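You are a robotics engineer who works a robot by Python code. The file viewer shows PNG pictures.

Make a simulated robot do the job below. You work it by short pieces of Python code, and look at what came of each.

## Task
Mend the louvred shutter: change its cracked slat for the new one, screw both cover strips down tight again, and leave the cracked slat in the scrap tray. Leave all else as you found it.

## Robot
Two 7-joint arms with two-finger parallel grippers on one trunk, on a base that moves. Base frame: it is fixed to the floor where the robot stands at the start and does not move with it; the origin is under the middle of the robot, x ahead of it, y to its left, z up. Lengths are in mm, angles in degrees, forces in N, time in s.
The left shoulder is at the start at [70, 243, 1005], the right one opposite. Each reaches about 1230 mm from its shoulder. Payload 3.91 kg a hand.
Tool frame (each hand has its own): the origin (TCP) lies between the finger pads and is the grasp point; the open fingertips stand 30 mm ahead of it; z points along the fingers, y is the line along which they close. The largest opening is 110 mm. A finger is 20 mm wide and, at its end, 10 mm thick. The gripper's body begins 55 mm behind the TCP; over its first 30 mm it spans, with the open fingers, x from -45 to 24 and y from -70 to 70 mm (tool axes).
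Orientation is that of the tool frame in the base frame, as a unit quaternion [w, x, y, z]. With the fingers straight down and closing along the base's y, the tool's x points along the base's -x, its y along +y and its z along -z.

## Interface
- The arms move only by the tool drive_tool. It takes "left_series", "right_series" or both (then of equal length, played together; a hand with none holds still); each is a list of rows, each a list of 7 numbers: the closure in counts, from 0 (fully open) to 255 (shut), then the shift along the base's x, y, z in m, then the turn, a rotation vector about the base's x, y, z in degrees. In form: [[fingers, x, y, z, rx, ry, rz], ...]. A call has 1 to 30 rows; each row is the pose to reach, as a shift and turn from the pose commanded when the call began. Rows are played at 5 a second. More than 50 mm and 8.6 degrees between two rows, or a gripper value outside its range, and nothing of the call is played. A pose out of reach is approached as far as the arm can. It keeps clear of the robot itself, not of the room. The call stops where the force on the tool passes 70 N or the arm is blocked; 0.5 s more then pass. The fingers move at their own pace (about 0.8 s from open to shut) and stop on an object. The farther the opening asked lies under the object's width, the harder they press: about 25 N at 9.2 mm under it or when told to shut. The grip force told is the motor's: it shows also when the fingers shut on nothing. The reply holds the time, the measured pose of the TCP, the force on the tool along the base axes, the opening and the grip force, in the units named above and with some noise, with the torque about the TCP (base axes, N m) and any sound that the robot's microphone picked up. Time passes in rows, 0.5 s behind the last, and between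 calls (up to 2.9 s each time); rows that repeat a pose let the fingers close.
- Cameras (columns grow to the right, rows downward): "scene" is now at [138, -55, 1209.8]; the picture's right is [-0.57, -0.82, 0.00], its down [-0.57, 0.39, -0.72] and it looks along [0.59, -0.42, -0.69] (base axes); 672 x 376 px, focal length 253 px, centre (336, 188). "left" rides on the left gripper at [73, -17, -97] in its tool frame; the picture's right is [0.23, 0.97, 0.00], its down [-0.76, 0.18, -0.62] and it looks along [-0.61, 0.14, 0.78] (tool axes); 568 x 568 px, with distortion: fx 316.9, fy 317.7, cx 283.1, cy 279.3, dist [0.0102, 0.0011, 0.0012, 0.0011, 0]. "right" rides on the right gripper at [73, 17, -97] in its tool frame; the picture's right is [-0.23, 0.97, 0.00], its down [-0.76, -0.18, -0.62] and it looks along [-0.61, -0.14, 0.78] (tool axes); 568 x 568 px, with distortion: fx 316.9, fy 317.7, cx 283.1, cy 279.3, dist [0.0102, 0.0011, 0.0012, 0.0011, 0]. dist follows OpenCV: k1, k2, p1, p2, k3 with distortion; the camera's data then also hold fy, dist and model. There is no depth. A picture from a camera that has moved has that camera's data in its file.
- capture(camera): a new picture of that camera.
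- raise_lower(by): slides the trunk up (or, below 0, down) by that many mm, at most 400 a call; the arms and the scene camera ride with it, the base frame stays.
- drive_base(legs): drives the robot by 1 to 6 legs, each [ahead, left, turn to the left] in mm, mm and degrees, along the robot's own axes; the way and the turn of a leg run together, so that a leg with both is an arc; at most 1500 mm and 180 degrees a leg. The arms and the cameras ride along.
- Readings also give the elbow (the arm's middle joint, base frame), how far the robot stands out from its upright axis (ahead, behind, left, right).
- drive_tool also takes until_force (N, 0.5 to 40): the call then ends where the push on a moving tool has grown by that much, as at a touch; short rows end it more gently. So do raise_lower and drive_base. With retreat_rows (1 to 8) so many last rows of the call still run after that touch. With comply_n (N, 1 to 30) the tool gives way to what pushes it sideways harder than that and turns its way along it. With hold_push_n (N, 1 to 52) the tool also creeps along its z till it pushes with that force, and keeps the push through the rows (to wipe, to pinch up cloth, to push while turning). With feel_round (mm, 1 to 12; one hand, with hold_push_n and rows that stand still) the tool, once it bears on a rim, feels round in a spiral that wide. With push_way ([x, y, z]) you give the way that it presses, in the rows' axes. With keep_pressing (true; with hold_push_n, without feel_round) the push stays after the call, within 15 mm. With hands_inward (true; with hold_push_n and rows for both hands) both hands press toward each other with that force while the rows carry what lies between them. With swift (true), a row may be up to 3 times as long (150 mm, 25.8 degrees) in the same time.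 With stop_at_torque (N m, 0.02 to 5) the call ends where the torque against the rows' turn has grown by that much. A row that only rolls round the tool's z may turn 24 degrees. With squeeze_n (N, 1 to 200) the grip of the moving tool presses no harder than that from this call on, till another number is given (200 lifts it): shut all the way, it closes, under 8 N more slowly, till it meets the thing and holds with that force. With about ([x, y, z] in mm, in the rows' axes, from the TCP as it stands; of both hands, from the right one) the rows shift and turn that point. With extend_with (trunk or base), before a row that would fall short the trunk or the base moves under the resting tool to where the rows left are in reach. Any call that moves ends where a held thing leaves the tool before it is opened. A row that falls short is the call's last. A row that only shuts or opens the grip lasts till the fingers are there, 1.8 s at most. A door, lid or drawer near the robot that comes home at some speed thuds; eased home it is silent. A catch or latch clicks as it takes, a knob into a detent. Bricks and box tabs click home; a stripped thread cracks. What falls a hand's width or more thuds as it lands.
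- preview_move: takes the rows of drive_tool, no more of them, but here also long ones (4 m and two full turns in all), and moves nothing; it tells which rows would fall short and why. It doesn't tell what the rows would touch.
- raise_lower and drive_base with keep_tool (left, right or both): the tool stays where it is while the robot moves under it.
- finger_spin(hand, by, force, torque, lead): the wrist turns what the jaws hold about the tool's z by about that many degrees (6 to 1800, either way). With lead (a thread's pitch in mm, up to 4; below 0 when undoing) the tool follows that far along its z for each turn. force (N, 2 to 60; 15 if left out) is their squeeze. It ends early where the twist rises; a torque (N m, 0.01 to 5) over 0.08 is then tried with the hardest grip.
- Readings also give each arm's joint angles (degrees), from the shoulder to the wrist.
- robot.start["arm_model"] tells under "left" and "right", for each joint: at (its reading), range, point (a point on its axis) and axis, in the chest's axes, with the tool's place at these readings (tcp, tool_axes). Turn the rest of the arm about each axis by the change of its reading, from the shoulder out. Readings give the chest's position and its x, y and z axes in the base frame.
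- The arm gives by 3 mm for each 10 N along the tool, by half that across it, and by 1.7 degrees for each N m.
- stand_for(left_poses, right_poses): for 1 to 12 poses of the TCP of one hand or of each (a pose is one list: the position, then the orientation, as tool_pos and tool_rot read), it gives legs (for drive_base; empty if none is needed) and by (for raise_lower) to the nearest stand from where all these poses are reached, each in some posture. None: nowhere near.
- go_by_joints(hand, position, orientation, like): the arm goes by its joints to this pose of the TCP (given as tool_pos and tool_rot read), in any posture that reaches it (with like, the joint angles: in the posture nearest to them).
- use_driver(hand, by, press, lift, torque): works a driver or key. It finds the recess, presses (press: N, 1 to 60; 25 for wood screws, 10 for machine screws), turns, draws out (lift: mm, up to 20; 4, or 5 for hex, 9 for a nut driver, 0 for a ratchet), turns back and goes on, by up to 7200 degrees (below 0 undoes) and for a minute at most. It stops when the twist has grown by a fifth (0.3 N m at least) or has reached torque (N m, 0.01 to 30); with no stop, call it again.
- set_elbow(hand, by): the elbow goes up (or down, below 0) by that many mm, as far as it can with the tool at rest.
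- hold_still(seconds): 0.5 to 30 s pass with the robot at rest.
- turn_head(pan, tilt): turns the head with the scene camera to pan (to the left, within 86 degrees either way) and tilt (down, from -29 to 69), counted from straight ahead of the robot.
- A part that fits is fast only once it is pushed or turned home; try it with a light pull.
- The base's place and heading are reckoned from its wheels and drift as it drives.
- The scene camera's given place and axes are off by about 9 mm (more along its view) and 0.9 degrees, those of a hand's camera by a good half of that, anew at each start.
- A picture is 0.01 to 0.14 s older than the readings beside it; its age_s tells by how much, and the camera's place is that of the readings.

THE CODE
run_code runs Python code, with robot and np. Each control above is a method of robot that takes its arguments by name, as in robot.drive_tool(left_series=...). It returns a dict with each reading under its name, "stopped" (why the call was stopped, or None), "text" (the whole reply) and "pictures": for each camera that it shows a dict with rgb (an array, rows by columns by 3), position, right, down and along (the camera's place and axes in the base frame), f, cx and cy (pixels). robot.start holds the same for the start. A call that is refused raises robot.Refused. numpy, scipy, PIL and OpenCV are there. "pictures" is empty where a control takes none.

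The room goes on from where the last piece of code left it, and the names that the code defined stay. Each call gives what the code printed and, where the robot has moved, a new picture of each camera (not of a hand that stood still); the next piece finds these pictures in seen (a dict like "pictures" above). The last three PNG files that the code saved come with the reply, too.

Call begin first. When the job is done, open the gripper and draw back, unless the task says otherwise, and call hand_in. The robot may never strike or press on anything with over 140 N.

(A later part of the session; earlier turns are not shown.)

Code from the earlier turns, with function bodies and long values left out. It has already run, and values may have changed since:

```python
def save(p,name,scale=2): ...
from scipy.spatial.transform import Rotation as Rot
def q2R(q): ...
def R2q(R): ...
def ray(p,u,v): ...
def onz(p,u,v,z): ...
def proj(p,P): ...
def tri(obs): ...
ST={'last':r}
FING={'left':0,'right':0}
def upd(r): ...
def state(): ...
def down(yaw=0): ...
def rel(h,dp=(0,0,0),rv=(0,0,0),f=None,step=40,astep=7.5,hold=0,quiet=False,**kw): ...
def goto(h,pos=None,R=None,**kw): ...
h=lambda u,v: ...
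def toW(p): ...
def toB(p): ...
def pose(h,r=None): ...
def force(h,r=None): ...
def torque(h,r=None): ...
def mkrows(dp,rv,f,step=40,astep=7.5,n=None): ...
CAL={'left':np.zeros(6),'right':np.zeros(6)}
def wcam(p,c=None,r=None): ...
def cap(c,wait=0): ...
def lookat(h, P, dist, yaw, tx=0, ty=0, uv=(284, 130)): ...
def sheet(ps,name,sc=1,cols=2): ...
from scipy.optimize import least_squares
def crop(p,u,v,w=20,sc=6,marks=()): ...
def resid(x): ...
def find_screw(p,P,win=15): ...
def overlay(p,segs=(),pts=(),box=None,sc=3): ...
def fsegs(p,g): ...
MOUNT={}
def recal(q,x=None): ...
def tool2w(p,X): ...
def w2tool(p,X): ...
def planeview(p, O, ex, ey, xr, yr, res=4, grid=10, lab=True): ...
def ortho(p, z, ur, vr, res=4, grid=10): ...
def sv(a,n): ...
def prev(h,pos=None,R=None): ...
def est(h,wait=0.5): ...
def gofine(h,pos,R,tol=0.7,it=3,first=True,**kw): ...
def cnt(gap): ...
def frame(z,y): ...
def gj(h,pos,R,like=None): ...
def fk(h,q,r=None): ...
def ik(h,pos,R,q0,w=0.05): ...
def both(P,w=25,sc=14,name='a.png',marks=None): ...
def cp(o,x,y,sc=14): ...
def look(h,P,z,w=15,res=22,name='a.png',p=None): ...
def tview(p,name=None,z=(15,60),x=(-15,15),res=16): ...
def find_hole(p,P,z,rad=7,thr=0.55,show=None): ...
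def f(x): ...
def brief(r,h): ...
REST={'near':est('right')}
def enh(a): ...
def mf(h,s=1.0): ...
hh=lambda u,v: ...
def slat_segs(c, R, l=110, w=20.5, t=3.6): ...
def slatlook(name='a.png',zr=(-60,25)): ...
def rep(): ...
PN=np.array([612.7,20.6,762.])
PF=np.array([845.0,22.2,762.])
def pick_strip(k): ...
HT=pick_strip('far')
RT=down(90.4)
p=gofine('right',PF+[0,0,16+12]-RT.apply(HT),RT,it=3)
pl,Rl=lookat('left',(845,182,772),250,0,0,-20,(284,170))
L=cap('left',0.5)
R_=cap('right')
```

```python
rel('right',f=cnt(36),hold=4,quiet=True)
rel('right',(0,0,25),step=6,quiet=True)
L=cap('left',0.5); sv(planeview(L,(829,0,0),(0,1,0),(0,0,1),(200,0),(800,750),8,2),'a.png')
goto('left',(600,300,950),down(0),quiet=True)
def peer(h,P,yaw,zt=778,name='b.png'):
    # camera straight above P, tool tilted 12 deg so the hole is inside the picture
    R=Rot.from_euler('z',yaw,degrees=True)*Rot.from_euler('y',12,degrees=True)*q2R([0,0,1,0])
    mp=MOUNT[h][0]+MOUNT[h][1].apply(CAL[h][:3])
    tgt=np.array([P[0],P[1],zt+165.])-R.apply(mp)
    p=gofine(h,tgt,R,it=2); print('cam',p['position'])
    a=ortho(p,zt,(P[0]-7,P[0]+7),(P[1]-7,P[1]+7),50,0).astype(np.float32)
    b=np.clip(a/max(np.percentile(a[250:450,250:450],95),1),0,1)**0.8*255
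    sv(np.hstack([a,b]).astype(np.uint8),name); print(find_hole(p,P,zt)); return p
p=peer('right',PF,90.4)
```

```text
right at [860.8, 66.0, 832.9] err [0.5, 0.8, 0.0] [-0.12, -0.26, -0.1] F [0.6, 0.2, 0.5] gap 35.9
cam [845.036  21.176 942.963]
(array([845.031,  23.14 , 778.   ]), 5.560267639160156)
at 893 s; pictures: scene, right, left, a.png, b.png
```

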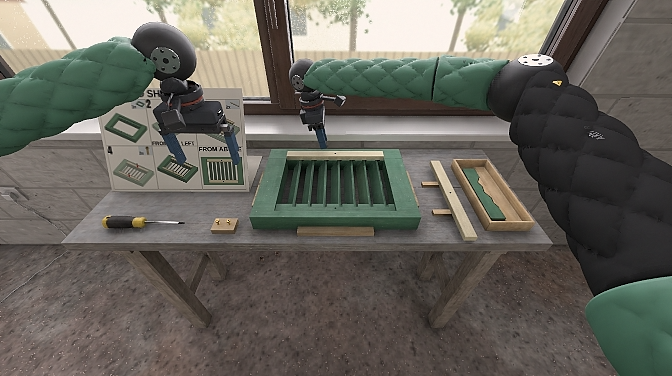

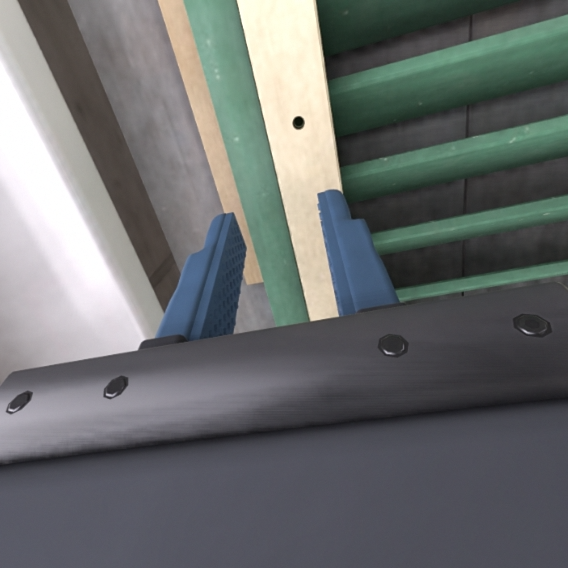

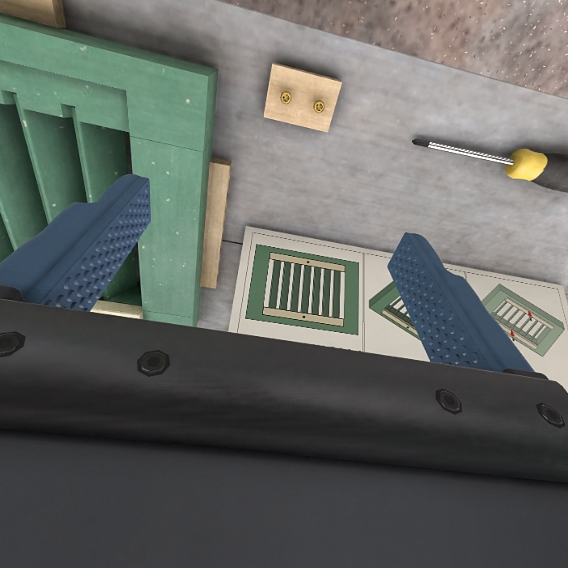

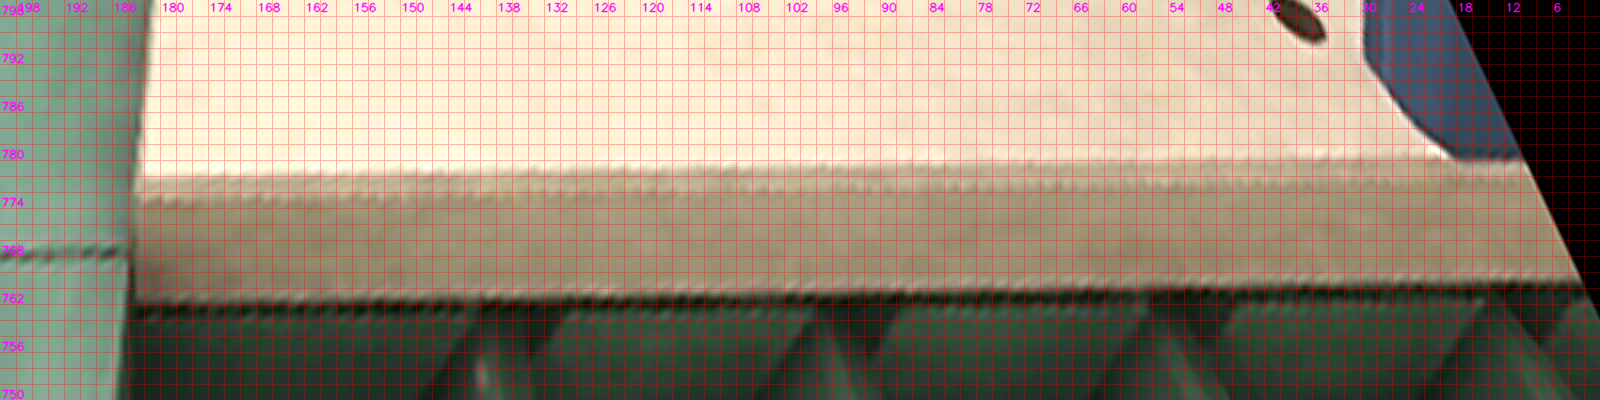

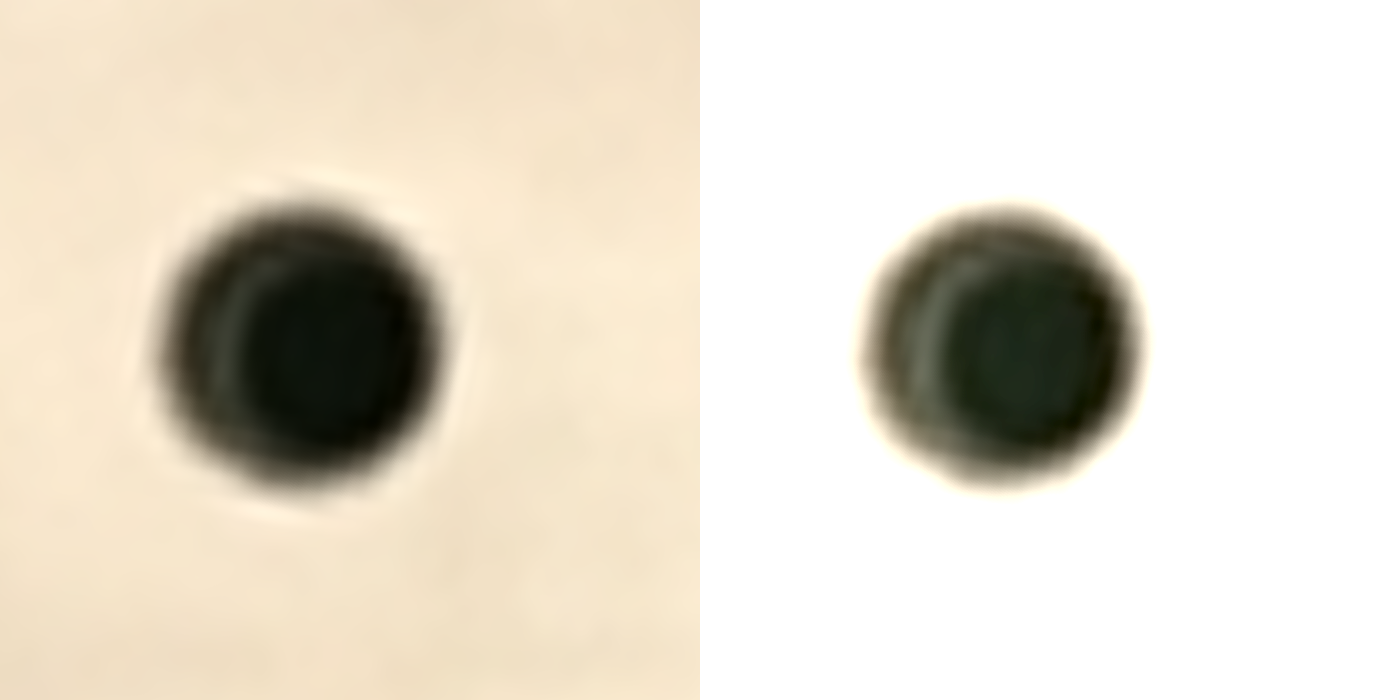

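```python
rel('right',(0,0,50),quiet=True)
goto('right',(760,-150,900),down(45),quiet=True)
REST['near']=(REST['near'][0],REST['near'][1])
def pick_strip(k,zg=772):
    FING['right']=cnt(42)
    t0,R0=REST[k]
    goto('right',t0+[0,0,110],down(0.4),quiet=True)
    p=gofine('right',t0+[0,0,28],down(0.4),it=2)
    H,dia=find_hole(p,t0,748); print('hole',H,dia,w2tool(p,H))
    d=H-p['tool_est'][0]
    rel('right',(d[0],d[1],0),quiet=True)
    r=rel('right',(0,0,zg-p['tool_est'][0][2]),step=2.5,until_force=3)
    if r['stopped']: return
    rel('right',f=cnt(35),hold=1,quiet=True)
    r=rel('right',f=255,hold=4)
    p=cap('right',0.5); H,dia=find_hole(p,p['tool_est'][0],748); print('in hand',w2tool(p,H),dia,force('right'))
    rel('right',(0,0,15),step=3,quiet=True); rel('right',(0,0,90),step=20,quiet=True)
    return w2tool(p,H)
HT=pick_strip('near')
goto('right',(650,-100,880),down(45),step=25,astep=5,quiet=True)
goto('right',(612.7,20.6,870),RT,step=25,astep=5,quiet=True)
p=gofine('right',PN+[0,0,16+12]-RT.apply(HT),RT,it=3)
print('hole at',tool2w(p,HT))
goto('left',(600,215,880),down(0)); L=cap('left',0.5)
sv(np.hstack([ortho(L,790,(585,640),(150,200),14,2),ortho(L,770,(585,640),(150,200),14,2)]),'a.png')
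```

```text
right at [692.5, -319.1, 799.7] err [-1.3, 0.9, 0.1] [-0.13, 0.13, 0.16] F [1.2, -0.4, 0.1] gap 41.6
hole [ 691.177 -318.227  748.   ] 5.73200798034668 [ 1.445  0.765 51.697]
right t 905.5 pos [690.9, -318.6, 771.4] z [0.002, 0.0, -1.0] y [-0.004, 1.0, 0.0] F [0.0, -0.9, 0.4] T [-0.01, -0.01, -0.02] gap 41.6 grip 0.0 elb [363.0, -696.0, 1041.0] J567 [87.0, -81.3, 54.0] 
right t 908.1 pos [690.7, -318.0, 771.8] z [-0.0, 0.002, -1.0] y [-0.004, 1.0, 0.002] F [-0.1, 0.7, 0.7] T [-0.01, -0.01, 0.0] gap 31.0 grip 24.8 elb [364.0, -697.0, 1041.0] J567 [87.1, -81.3, 54.1] 
in hand [-0.254 -0.328 23.5  ] 5.821989059448242 [0.322 0.553 0.8  ]
right at [611.2, 20.6, 814.2] err [1.2, -0.3, -0.7] [-0.08, -0.24, 0.19] F [0.0, -0.6, -1.1] gap 31.0
hole at [611.392  20.936 790.651]
left t 921.2 pos [600.6, 213.1, 877.9] z [-0.004, -0.003, -1.0] y [0.002, 1.0, -0.003] F [0.3, -0.4, 0.3] T [0.01, 0.05, 0.02] gap 109.5 grip 0.1 elb [404.0, 669.0, 983.0] J567 [89.4, -100.5, 72.0]
at 922 s; pictures: scene, right, left, a.png
```

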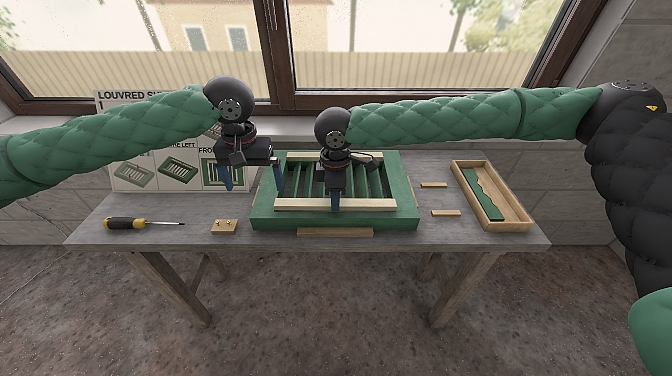

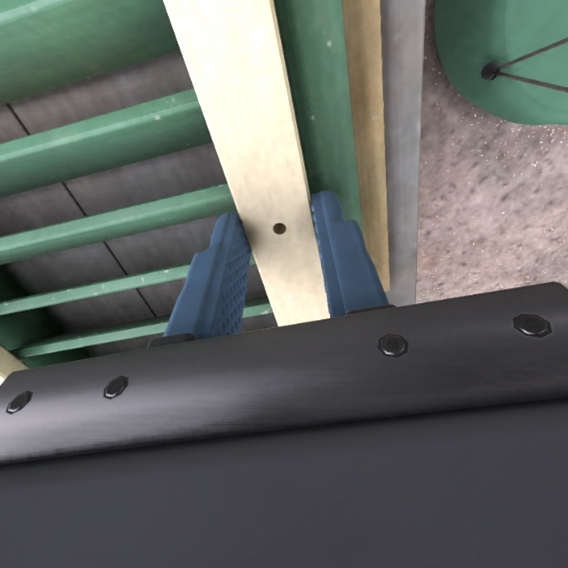

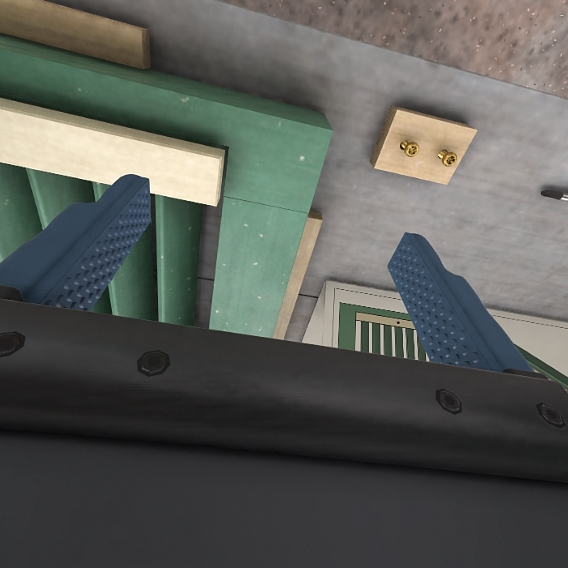

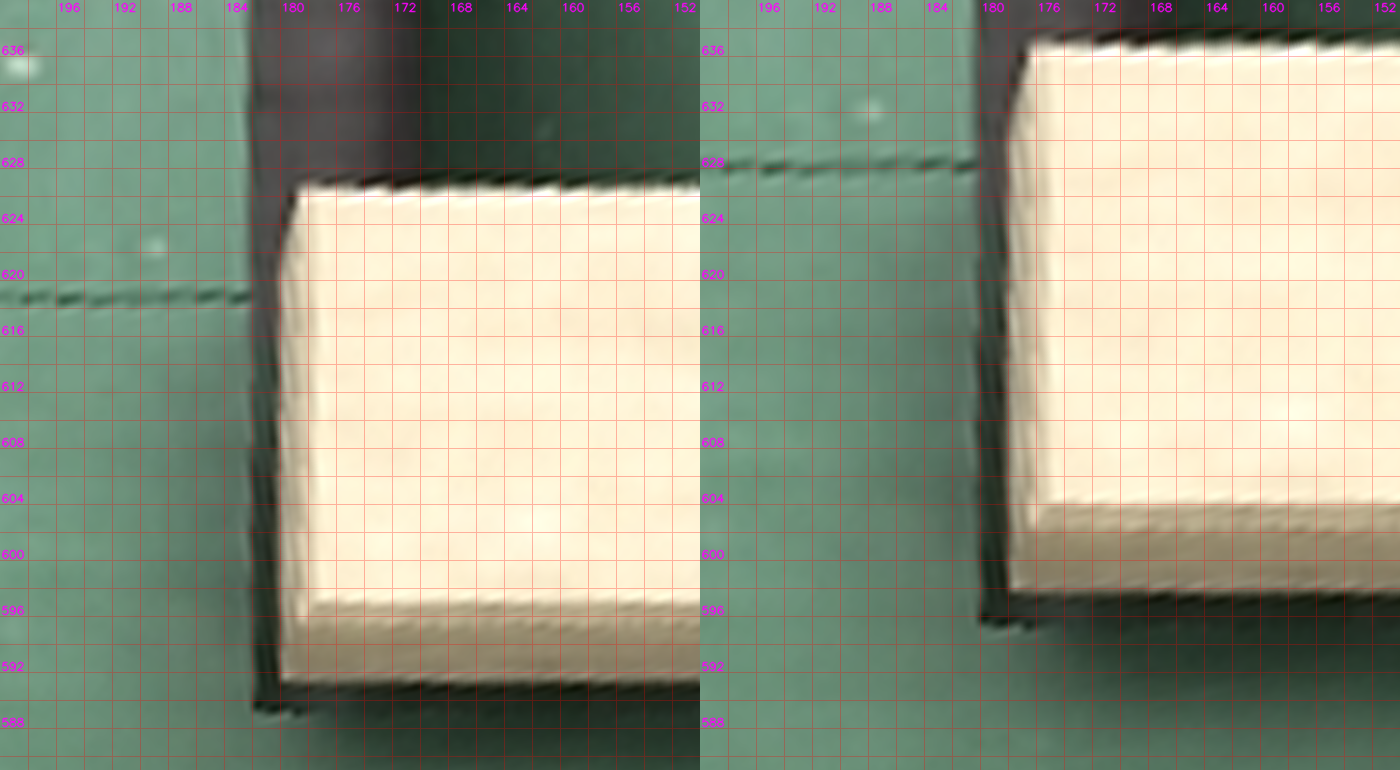

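```python
rel('right',(0.6,0.4,0),quiet=True)
r=rel('right',(0,0,-16),step=0.8,until_force=3.5)
print(mf('right',1.0))
L=cap('left',0.5); R_=cap('right'); print('hole at',tool2w(R_,HT))
sv(np.hstack([ortho(L,778,(585,640),(150,200),14,2),ortho(L,770,(585,640),(150,200),14,2)]),'a.png')
```

```text
right t 925.5 pos [612.3, 21.7, 805.1] z [-0.004, -0.002, -1.0] y [-1.0, -0.006, 0.004] F [0.1, 0.3, -0.1] T [0.01, -0.04, 0.02] gap 31.0 grip 25.0 elb [562.0, -477.0, 1061.0] J567 [88.9, -83.2, -0.7] STOP stopped in row 13 (right hand): the force on the tool change
[-0.314  1.176  0.   ]
hole at [612.641  20.597 780.965]
at 927 s; pictures: scene, right, a.png
```

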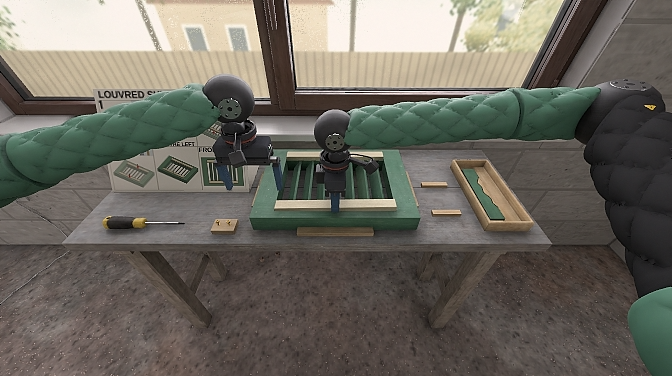

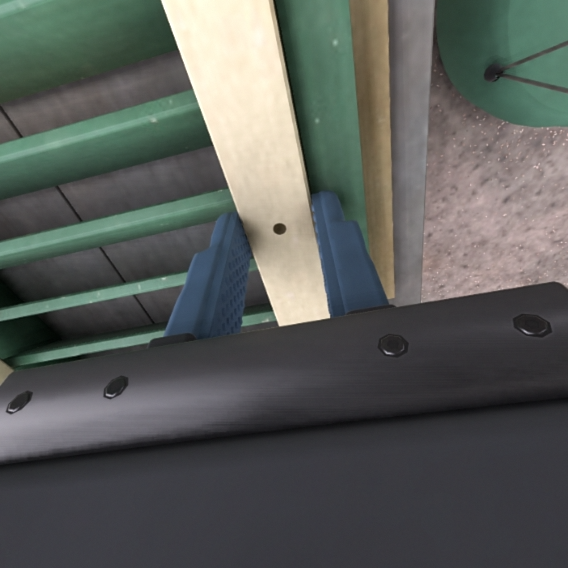

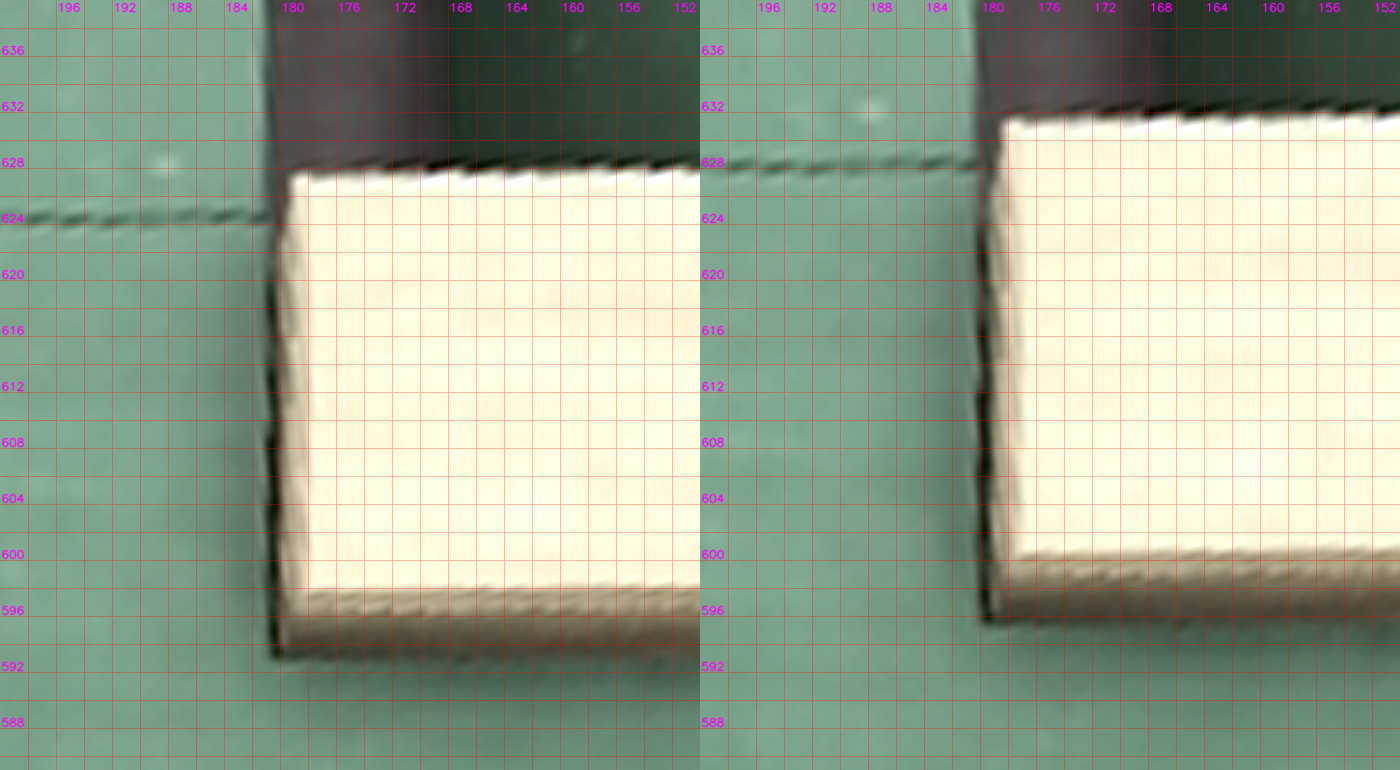

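```python
rel('right',(0,0.45,0.5),quiet=True)
r=rel('right',(0,0,-7),step=0.7,until_force=4)
print(mf('right',1.0))
L=cap('left',0.5); R_=cap('right'); print('hole at',tool2w(R_,HT))
rel('right',f=cnt(36),hold=4,quiet=True)
rel('right',(0,0,25),step=6,quiet=True)
L=cap('left',0.5)
sv(np.hstack([ortho(L,778,(585,640),(150,200),14,2),ortho(L,770,(585,640),(150,200),14,2)]),'a.png')
goto('left',(580,330,930),down(0),quiet=True)
p=peer('right',PN,90.4)
```

```text
right t 930.0 pos [612.2, 21.4, 802.7] z [-0.003, 0.002, -1.0] y [-1.0, -0.006, 0.003] F [-0.5, 0.7, -0.6] T [0.02, -0.03, 0.03] gap 31.0 grip 24.9 elb [563.0, -476.0, 1059.0] J567 [88.6, -83.1, -0.7] STOP stopped in row 10 (right hand): the force on the tool change
[-0.297 -0.147 -0.49 ]
hole at [612.317  21.831 778.896]
right at [627.4, 64.9, 833.3] err [1.7, 0.3, -0.4] [0.1, 0.32, -0.35] F [0.1, 0.1, 0.1] gap 36.0
cam [610.651  20.424 943.405]
(array([612.273,  21.662, 778.   ]), 5.575571441650391)
at 938 s; pictures: scene, right, left, a.png, b.png
```

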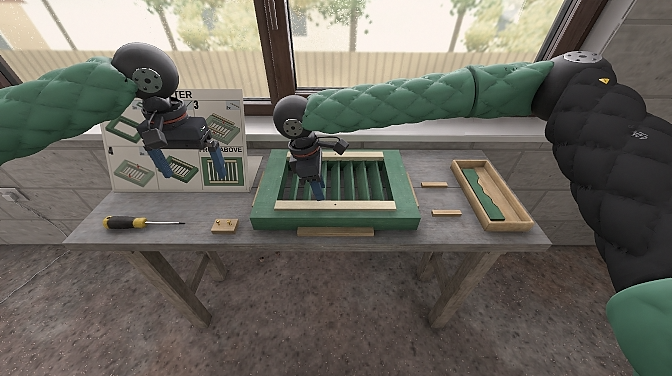

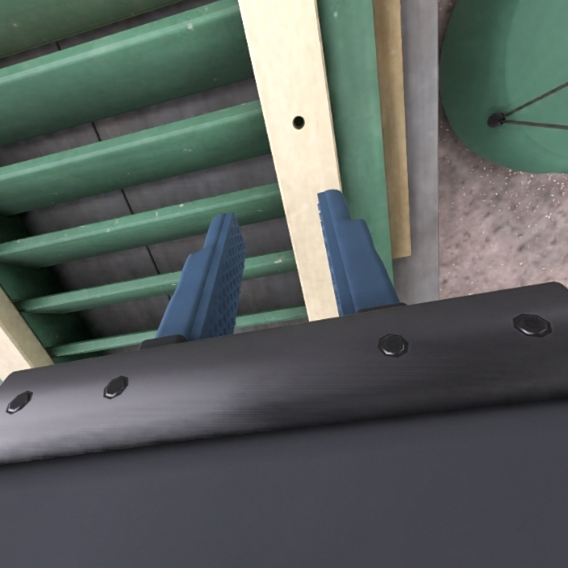

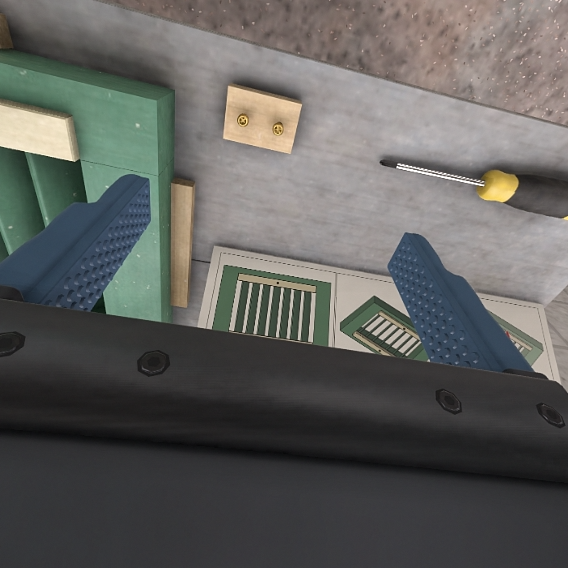

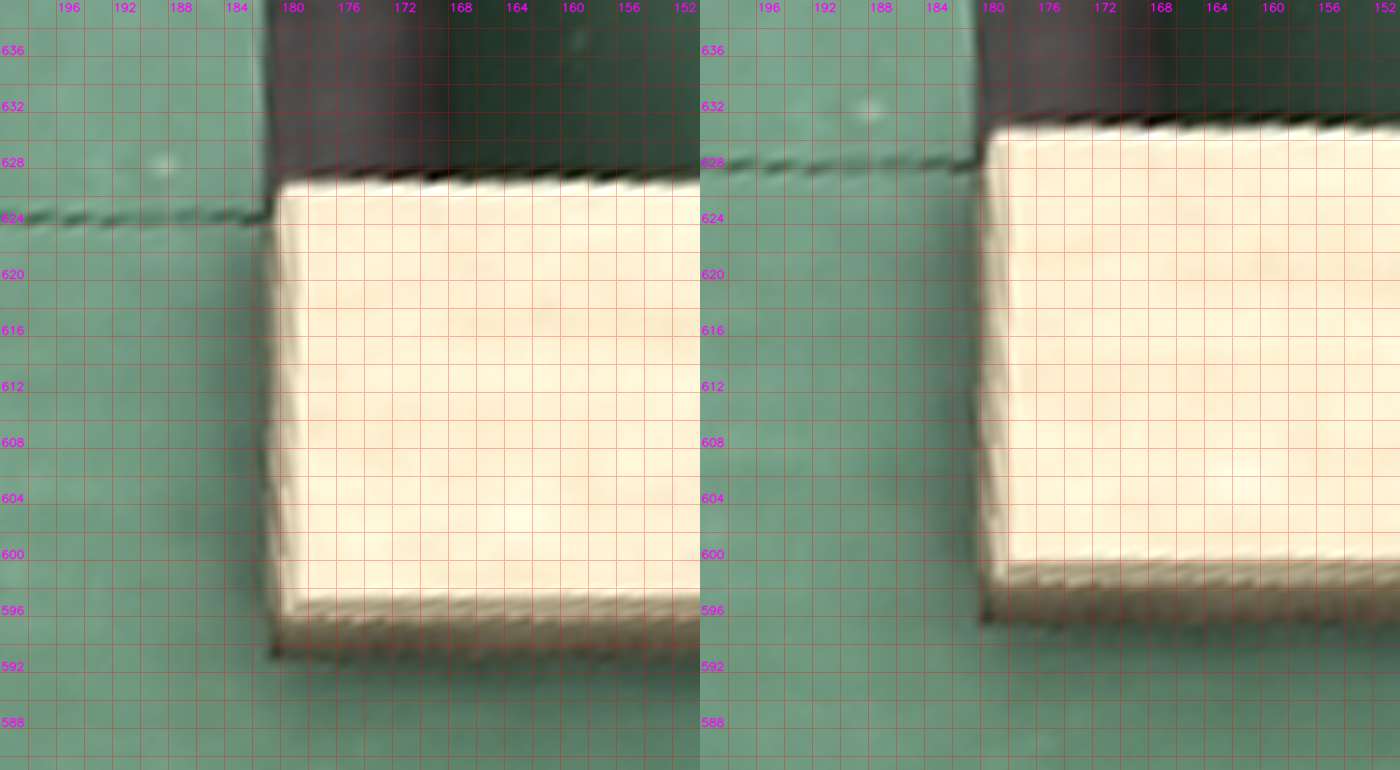

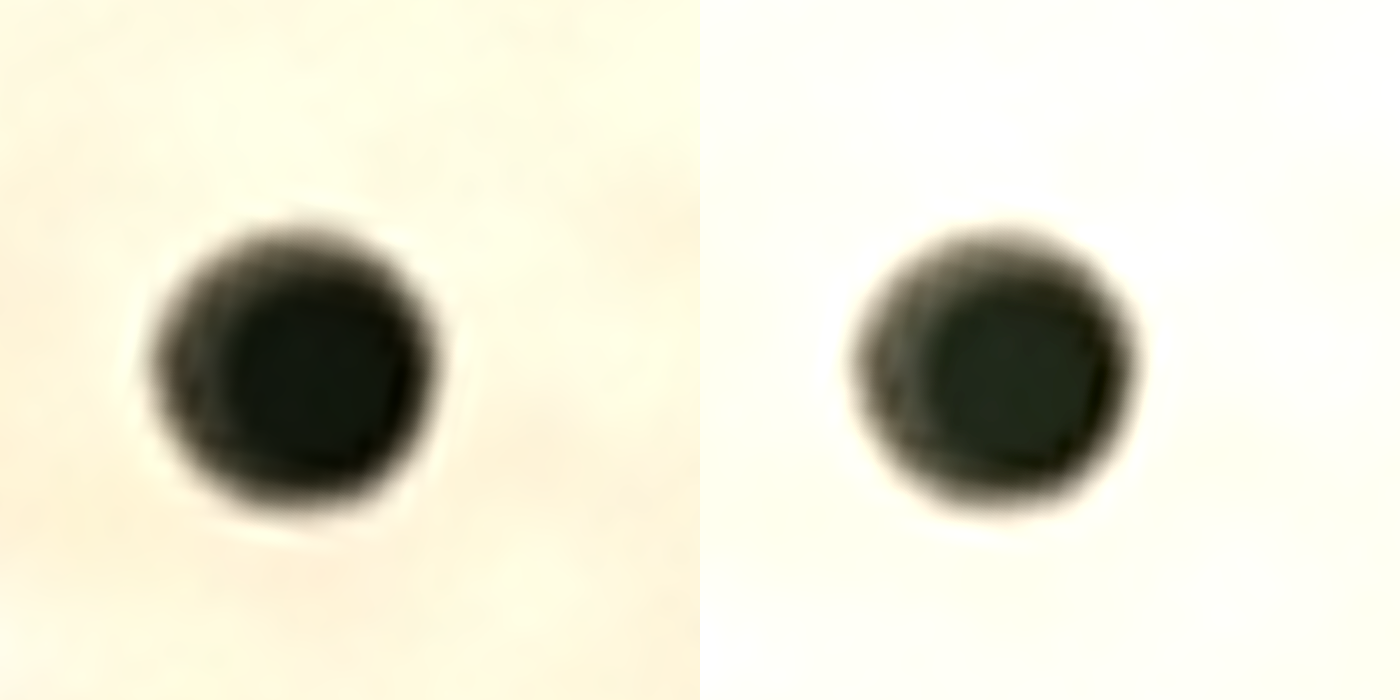

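```python
rel('right',(0,-150,80),quiet=True)
print(ST['last']['chest position'])
r=upd(robot.raise_lower(by=110)); brief(r,'left'); brief(r,'right'); print(r['chest position'])
FING['left']=cnt(18)
goto('left',(577,300,850),down(0),quiet=True)
p=gofine('left',(576.7,300.6,790),down(0),it=2); brief(ST['last'],'left')
sv(np.hstack([ortho(p,749.7,(565,590),(288,343),16,2),ortho(p,737,(565,590),(288,343),16,2)]),'a.png')
```

```text
[15.2, 154.8, 1037.7]
left t 942.0 pos [582.0, 332.8, 1040.0] z [-0.002, -0.002, -1.0] y [0.004, 1.0, -0.002] F [-0.1, -0.9, 0.3] T [-0.03, -0.03, -0.01] gap 109.5 grip 0.1 elb [301.0, 737.0, 1124.0] J567 [95.1, -102.4, 60.5] 
right t 942.0 pos [628.4, -85.2, 1020.7] z [0.009, -0.21, -0.978] y [-1.0, -0.014, -0.006] F [-1.3, -0.1, 0.8] T [-0.01, -0.04, 0.01] gap 36.0 grip 0.2 elb [514.0, -538.0, 1245.0] J567 [96.6, -97.2, -8.0] 
[16.3, 154.4, 1151.5]
left at [577.1, 300.2, 789.3] err [-0.4, 0.4, 0.7] [-0.41, 0.01, 0.29] F [0.4, -0.3, -0.2] gap 18.4
left t 945.9 pos [576.8, 300.0, 788.5] z [0.001, 0.008, -1.0] y [0.006, 1.0, 0.008] F [0.4, -0.3, -0.2] T [0.0, -0.01, -0.03] gap 18.4 grip 0.1 elb [309.0, 720.0, 1035.0] J567 [71.7, -85.7, 62.2]
at 946 s; pictures: scene, right, left, a.png
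```

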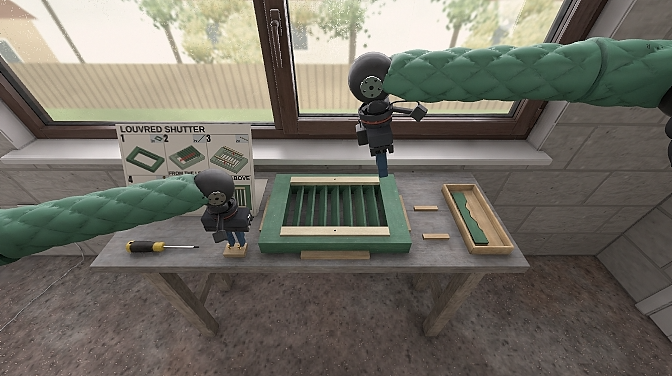

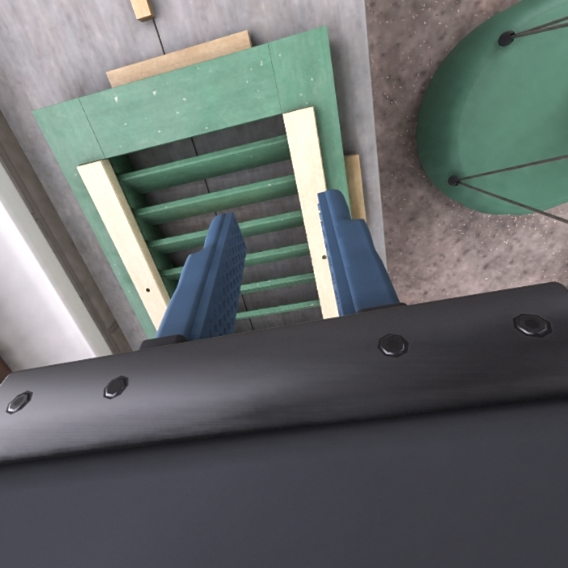

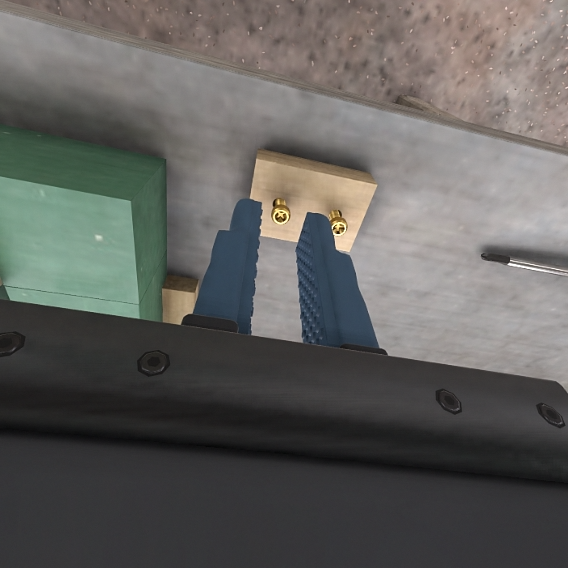

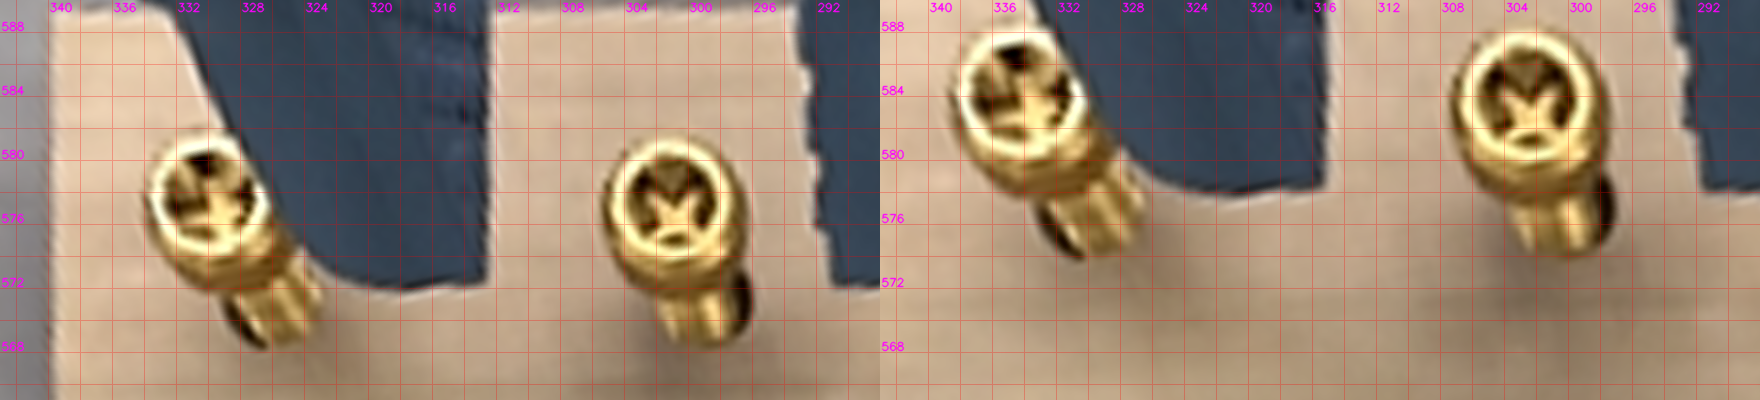

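```python
def pick_screw(head,p):
    d=np.array([head[0],head[1],772.3])-p['tool_est'][0]
    r=rel('left',d,step=3,until_force=3)
    if r['stopped']: return False
    r=rel('left',f=255,hold=5,squeeze_n=15)
    r=rel('left',(0,0,24),step=2,until_force=4)
    if r['stopped']: return False
    rel('left',(0,0,70),step=20,quiet=True); return True
ok=pick_screw((577.2,301.0),p)
if ok:
    goto('left',(612,100,870),down(0),quiet=True)
    p=gofine('left',(612.4,21.2,778+52+8),down(0),it=2)
    pr,Rr=lookat('right',(612.4,21.2,790),235,90,0,-35,(284,215)); print(pr,pr+Rr.apply([0,0,-55]))
    FING['right']=0
    goto('right',pr+[0,-60,40],Rr,quiet=True); goto('right',pr,Rr)
    L=cap('left',0.5); R_=cap('right'); t=L['tool_est'][0]
    sv(np.hstack([planeview(R_,(0,t[1],0),(1,0,0),(0,0,1),(t[0]-15,t[0]+15),(825,770),16,2),crop(L,282,212,44,10)]),'a.png'); print(t)
```

```text
left t 947.5 pos [577.4, 298.6, 772.6] z [-0.001, 0.008, -1.0] y [0.006, 1.0, 0.008] F [-0.2, -0.2, -0.1] T [-0.0, 0.03, 0.0] gap 18.4 grip 0.0 elb [307.0, 719.0, 1028.0] J567 [70.2, -84.7, 62.2] 
left t 949.4 pos [577.7, 298.7, 772.7] z [0.002, 0.002, -1.0] y [0.006, 1.0, 0.002] F [-0.2, -0.2, 0.1] T [0.01, -0.01, -0.01] gap 8.0 grip 18.6 elb [308.0, 720.0, 1028.0] J567 [70.1, -84.5, 62.2] 
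left t 952.2 pos [575.2, 299.3, 797.7] z [0.003, 0.005, -1.0] y [0.006, 1.0, 0.005] F [0.2, -0.0, -0.3] T [0.0, 0.0, -0.01] gap 8.0 grip 17.9 elb [308.0, 720.0, 1038.0] J567 [72.1, -86.2, 62.3] 
left at [613.3, 21.4, 837.5] err [-0.9, -0.2, 0.5] [-0.0, -0.31, -0.23] F [0.2, 0.2, -0.3] gap 8.0
[606.202 -69.465 862.911] [ 606.202 -101.011  907.964]
right t 962.2 pos [606.5, -68.8, 861.6] z [-0.0, 0.572, -0.82] y [-1.0, 0.001, 0.001] F [-0.6, 0.2, 0.1] T [0.02, -0.02, 0.02] gap 109.8 grip 0.1 elb [426.0, -644.0, 1077.0] J567 [88.4, -51.7, -20.1] 
[613.395  20.726 837.368]
at 963 s; pictures: scene, right, left, a.png
```

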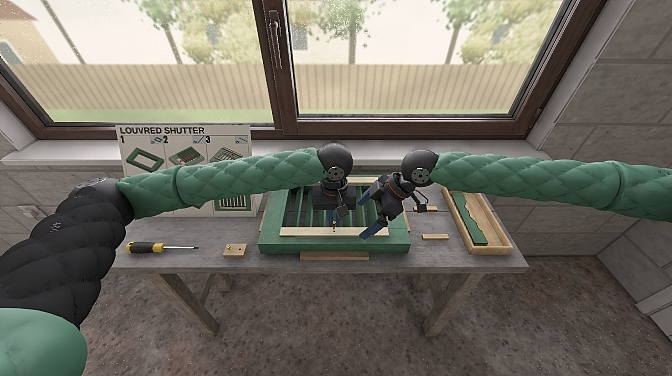

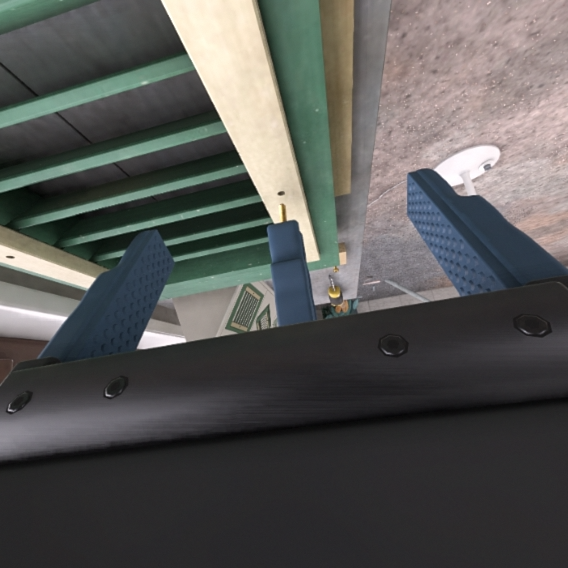

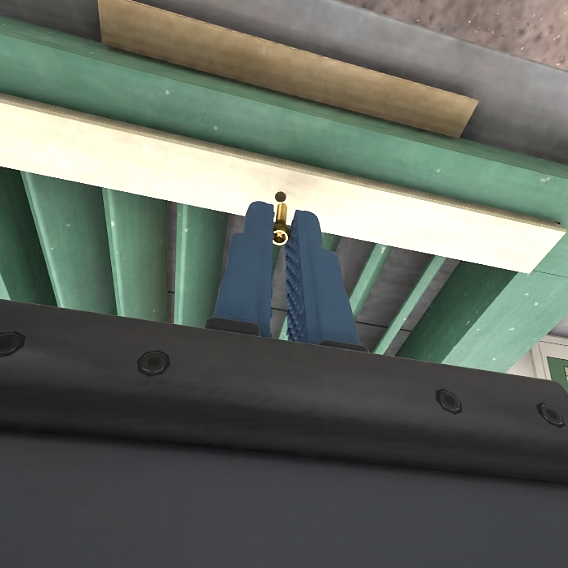

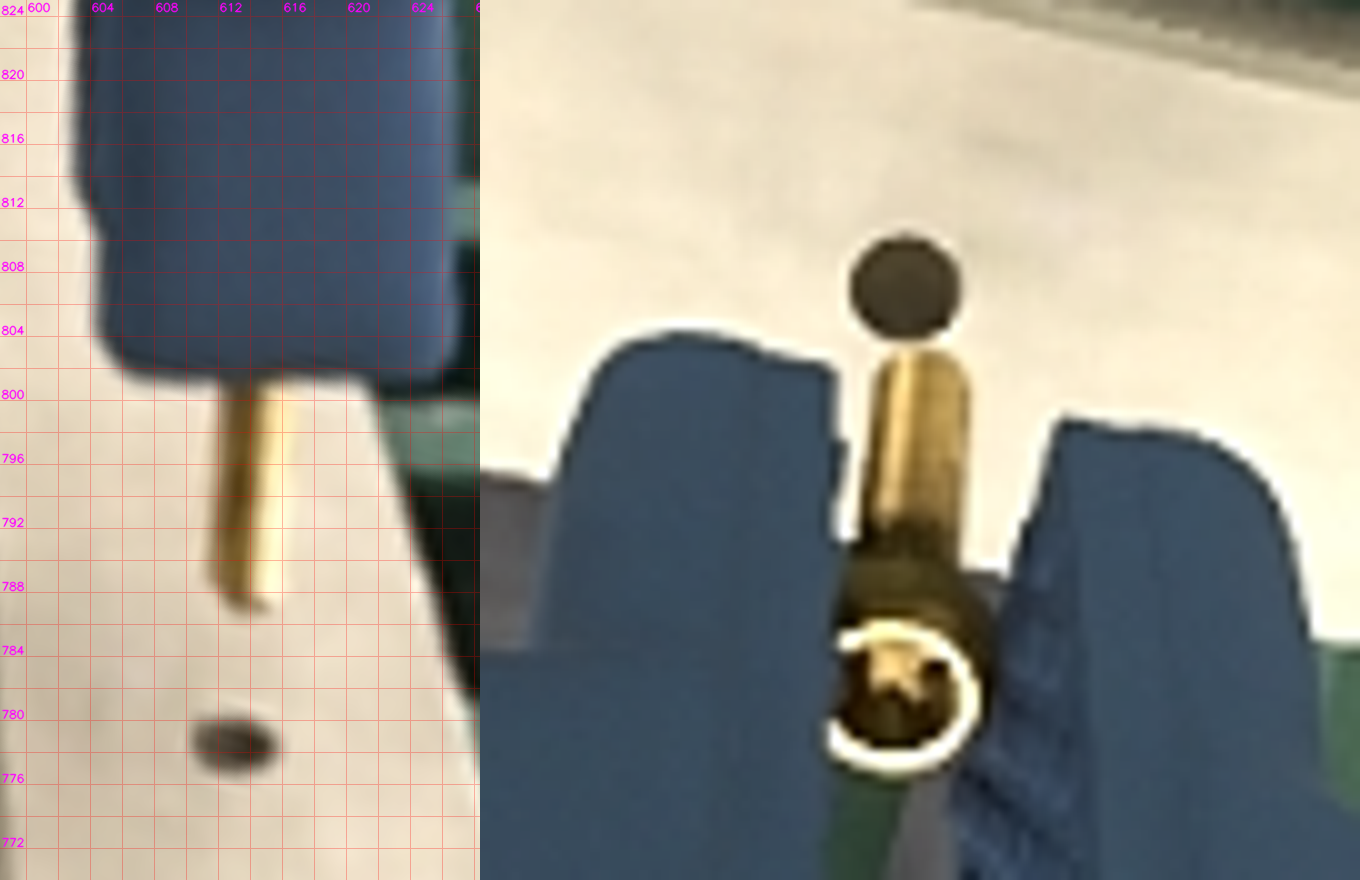

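```python
def fit_screw(L,R_,head_px,edge_px,side,hole_side,P0,plane_axis=1):
    # side: [(u,z),(u,z)] axis points seen on plane v=const from the right camera; hole_side: (u,z) of the hole there
    t=L['tool_est'][0]
    H,dia=find_hole(L,P0,778)
    pl=lambda uz:np.array([uz[0],t[1],uz[1]])
    hp=proj(R_,pl(hole_side))[0]; off=hp-proj(R_,H)[0]
    sp=[proj(R_,pl(s))[0]-off for s in side]
    tipc=np.array(edge_px)+[-0.2,2.5]
    def f(x):
        h0=x[:3]; d=np.array([x[3],x[4],-1]); d/=np.linalg.norm(d); tp=h0+29*d
        out=list(proj(L,h0)[0]-head_px)+list(proj(L,tp)[0]-tipc)
        A,B=proj(R_,[h0,tp]); n=np.array([-(B-A)[1],(B-A)[0]]); n/=np.linalg.norm(n)
        out+=[(s-A)@n*2 for s in sp]+[(w2tool(L,h0)[2]-23)*0.5]
        return out
    s=least_squares(f,np.r_[t-[0,0,23],0,0]); x=s.x; d=np.array([x[3],x[4],-1]); d/=np.linalg.norm(d)
    ht=w2tool(L,x[:3]); tt=w2tool(L,x[:3]+29*d); print('res',np.round(s.fun,2),'head',ht,'tip',tt,'hole',H,dia)
    return ht,tt,H
ht,tt,H=fit_screw(L,R_,(278.7,237.2),(281.7,202.5),[(614.55,801),(613.9,789.5)],(613.1,778.5),PN)
def upright(L,ht,tt):
    t,R=L['tool_est']; d=R.apply(tt-ht); d/=np.linalg.norm(d)
    rv=np.cross(d,[0,0,-1]); rv=rv/np.linalg.norm(rv)*np.degrees(np.arcsin(np.linalg.norm(rv)))
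    return rv, Rot.from_rotvec(rv,degrees=True)*R
rv,Rn=upright(L,ht,tt); print(rv)
aim=H+[-0.1,-0.35,5]
d=aim-Rn.apply(tt)-L['tool_est'][0]; print(d)
rel('left',d,rv,astep=1.5,step=2,quiet=True)
L=cap('left',0.5); R_=cap('right'); t=L['tool_est'][0]
H,dia=find_hole(L,PN,778); print(H-tool2w(L,tt))
sv(np.hstack([planeview(R_,(0,21.3,0),(1,0,0),(0,0,1),(598,628),(825,770),16,2),overlay(L,[(H,H+[0,0,34])],[tool2w(L,tt)],box=(238,168,326,256),sc=10)]),'a.png')
```

```text
res [ 0.02 -0.06  0.03 -0.07  0.1  -0.   -0.3 ] head [-1.363  0.052 22.393] tip [ 0.089  1.113 51.337] hole [612.28   20.967 778.   ] 5.9599365234375
[-2.084 -3.174 -0.   ]
[-3.702  0.644 -3.085]
[ 1.338  1.867 -4.315]
at 964 s; pictures: scene, left, a.png
```

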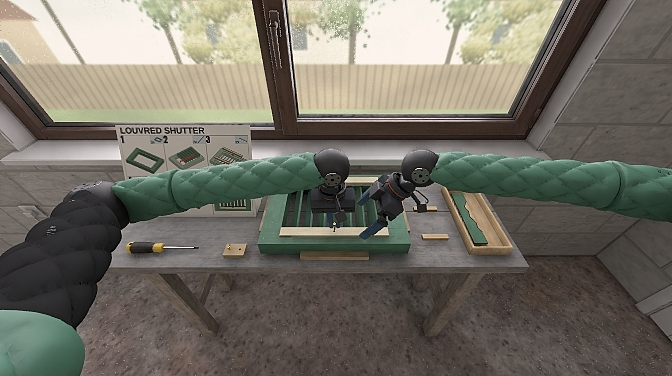

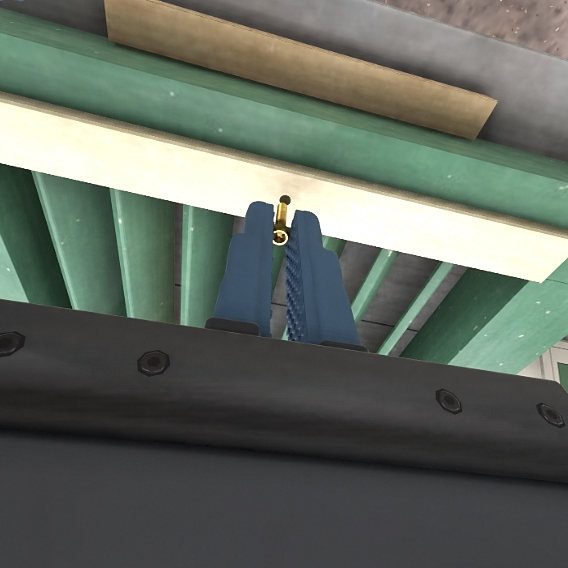

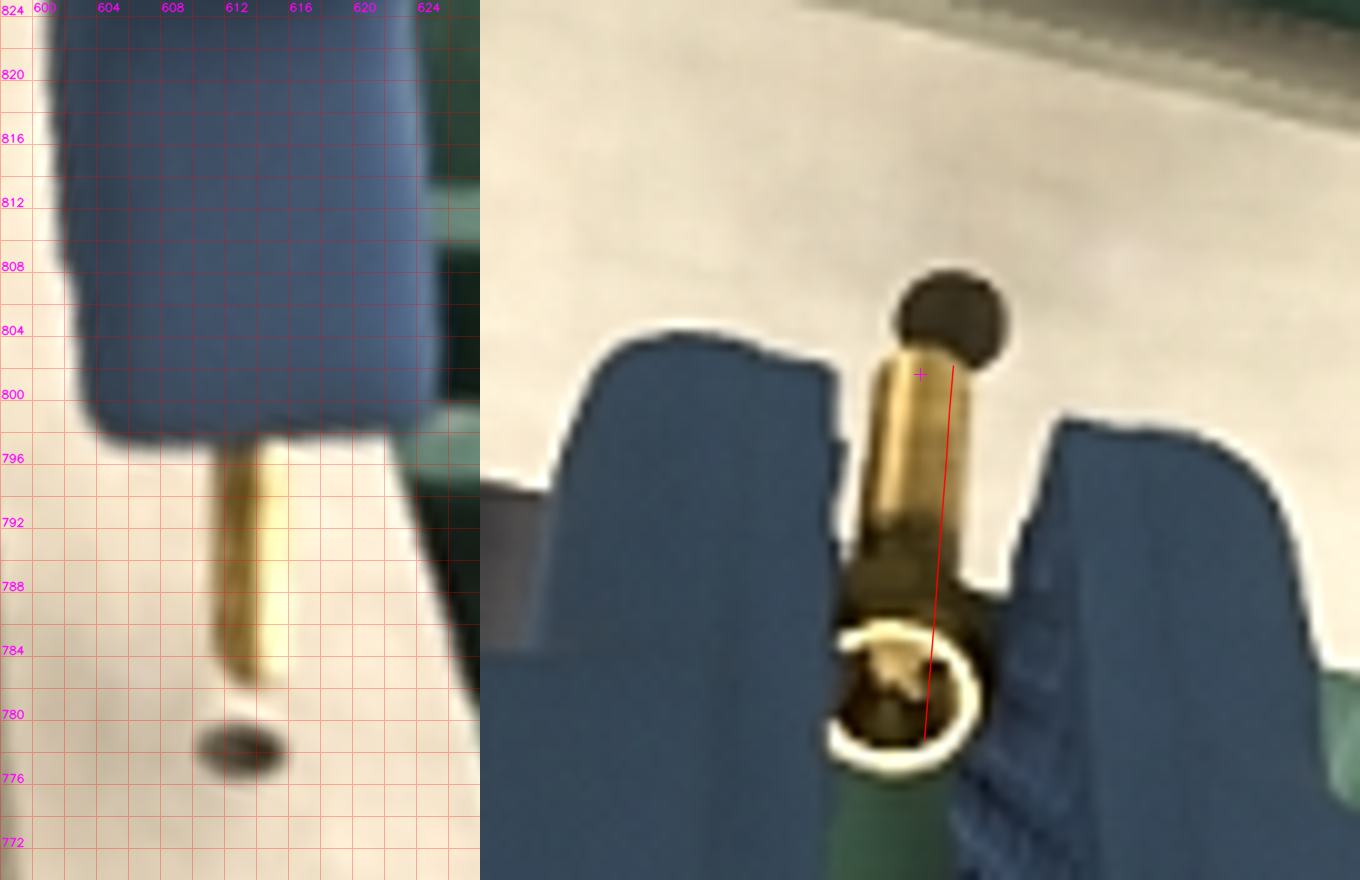

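```python
H=onz(L,284.5,199.7,778); d=H-tool2w(L,tt); print(H,d)
rel('left',(-0.6,d[1]-0.3,0),quiet=True)
L=cap('left',0.5); R_=cap('right')
sv(np.hstack([planeview(R_,(0,21.3,0),(1,0,0),(0,0,1),(598,628),(825,770),16,2),crop(L,282,212,44,10)]),'b.png')
r=rel('left',(0,0,-26),step=1,until_force=2.5)
L=cap('left',0.5); R_=cap('right'); print('tip',tool2w(L,tt),mf('left'))
sv(np.hstack([planeview(R_,(0,21.3,0),(1,0,0),(0,0,1),(598,628),(825,770),16,2),crop(L,282,212,44,10)]),'a.png')
```

```text
[612.331  21.216 778.   ] [-0.967  1.134 -4.315]
left t 970.2 pos [609.7, 21.7, 812.2] z [0.052, -0.037, -0.998] y [-0.005, 0.999, -0.037] F [-0.5, 0.9, -0.2] T [-0.0, 0.03, -0.03] gap 8.1 grip 18.1 elb [503.0, 519.0, 973.0] J567 [67.9, -93.1, 83.9] STOP stopped in row 22 (left hand): the force on the tool changed
tip [611.991  20.582 761.228] [ 0.814  2.501 -0.16 ]
at 972 s; pictures: scene, left, b.png, a.png
```

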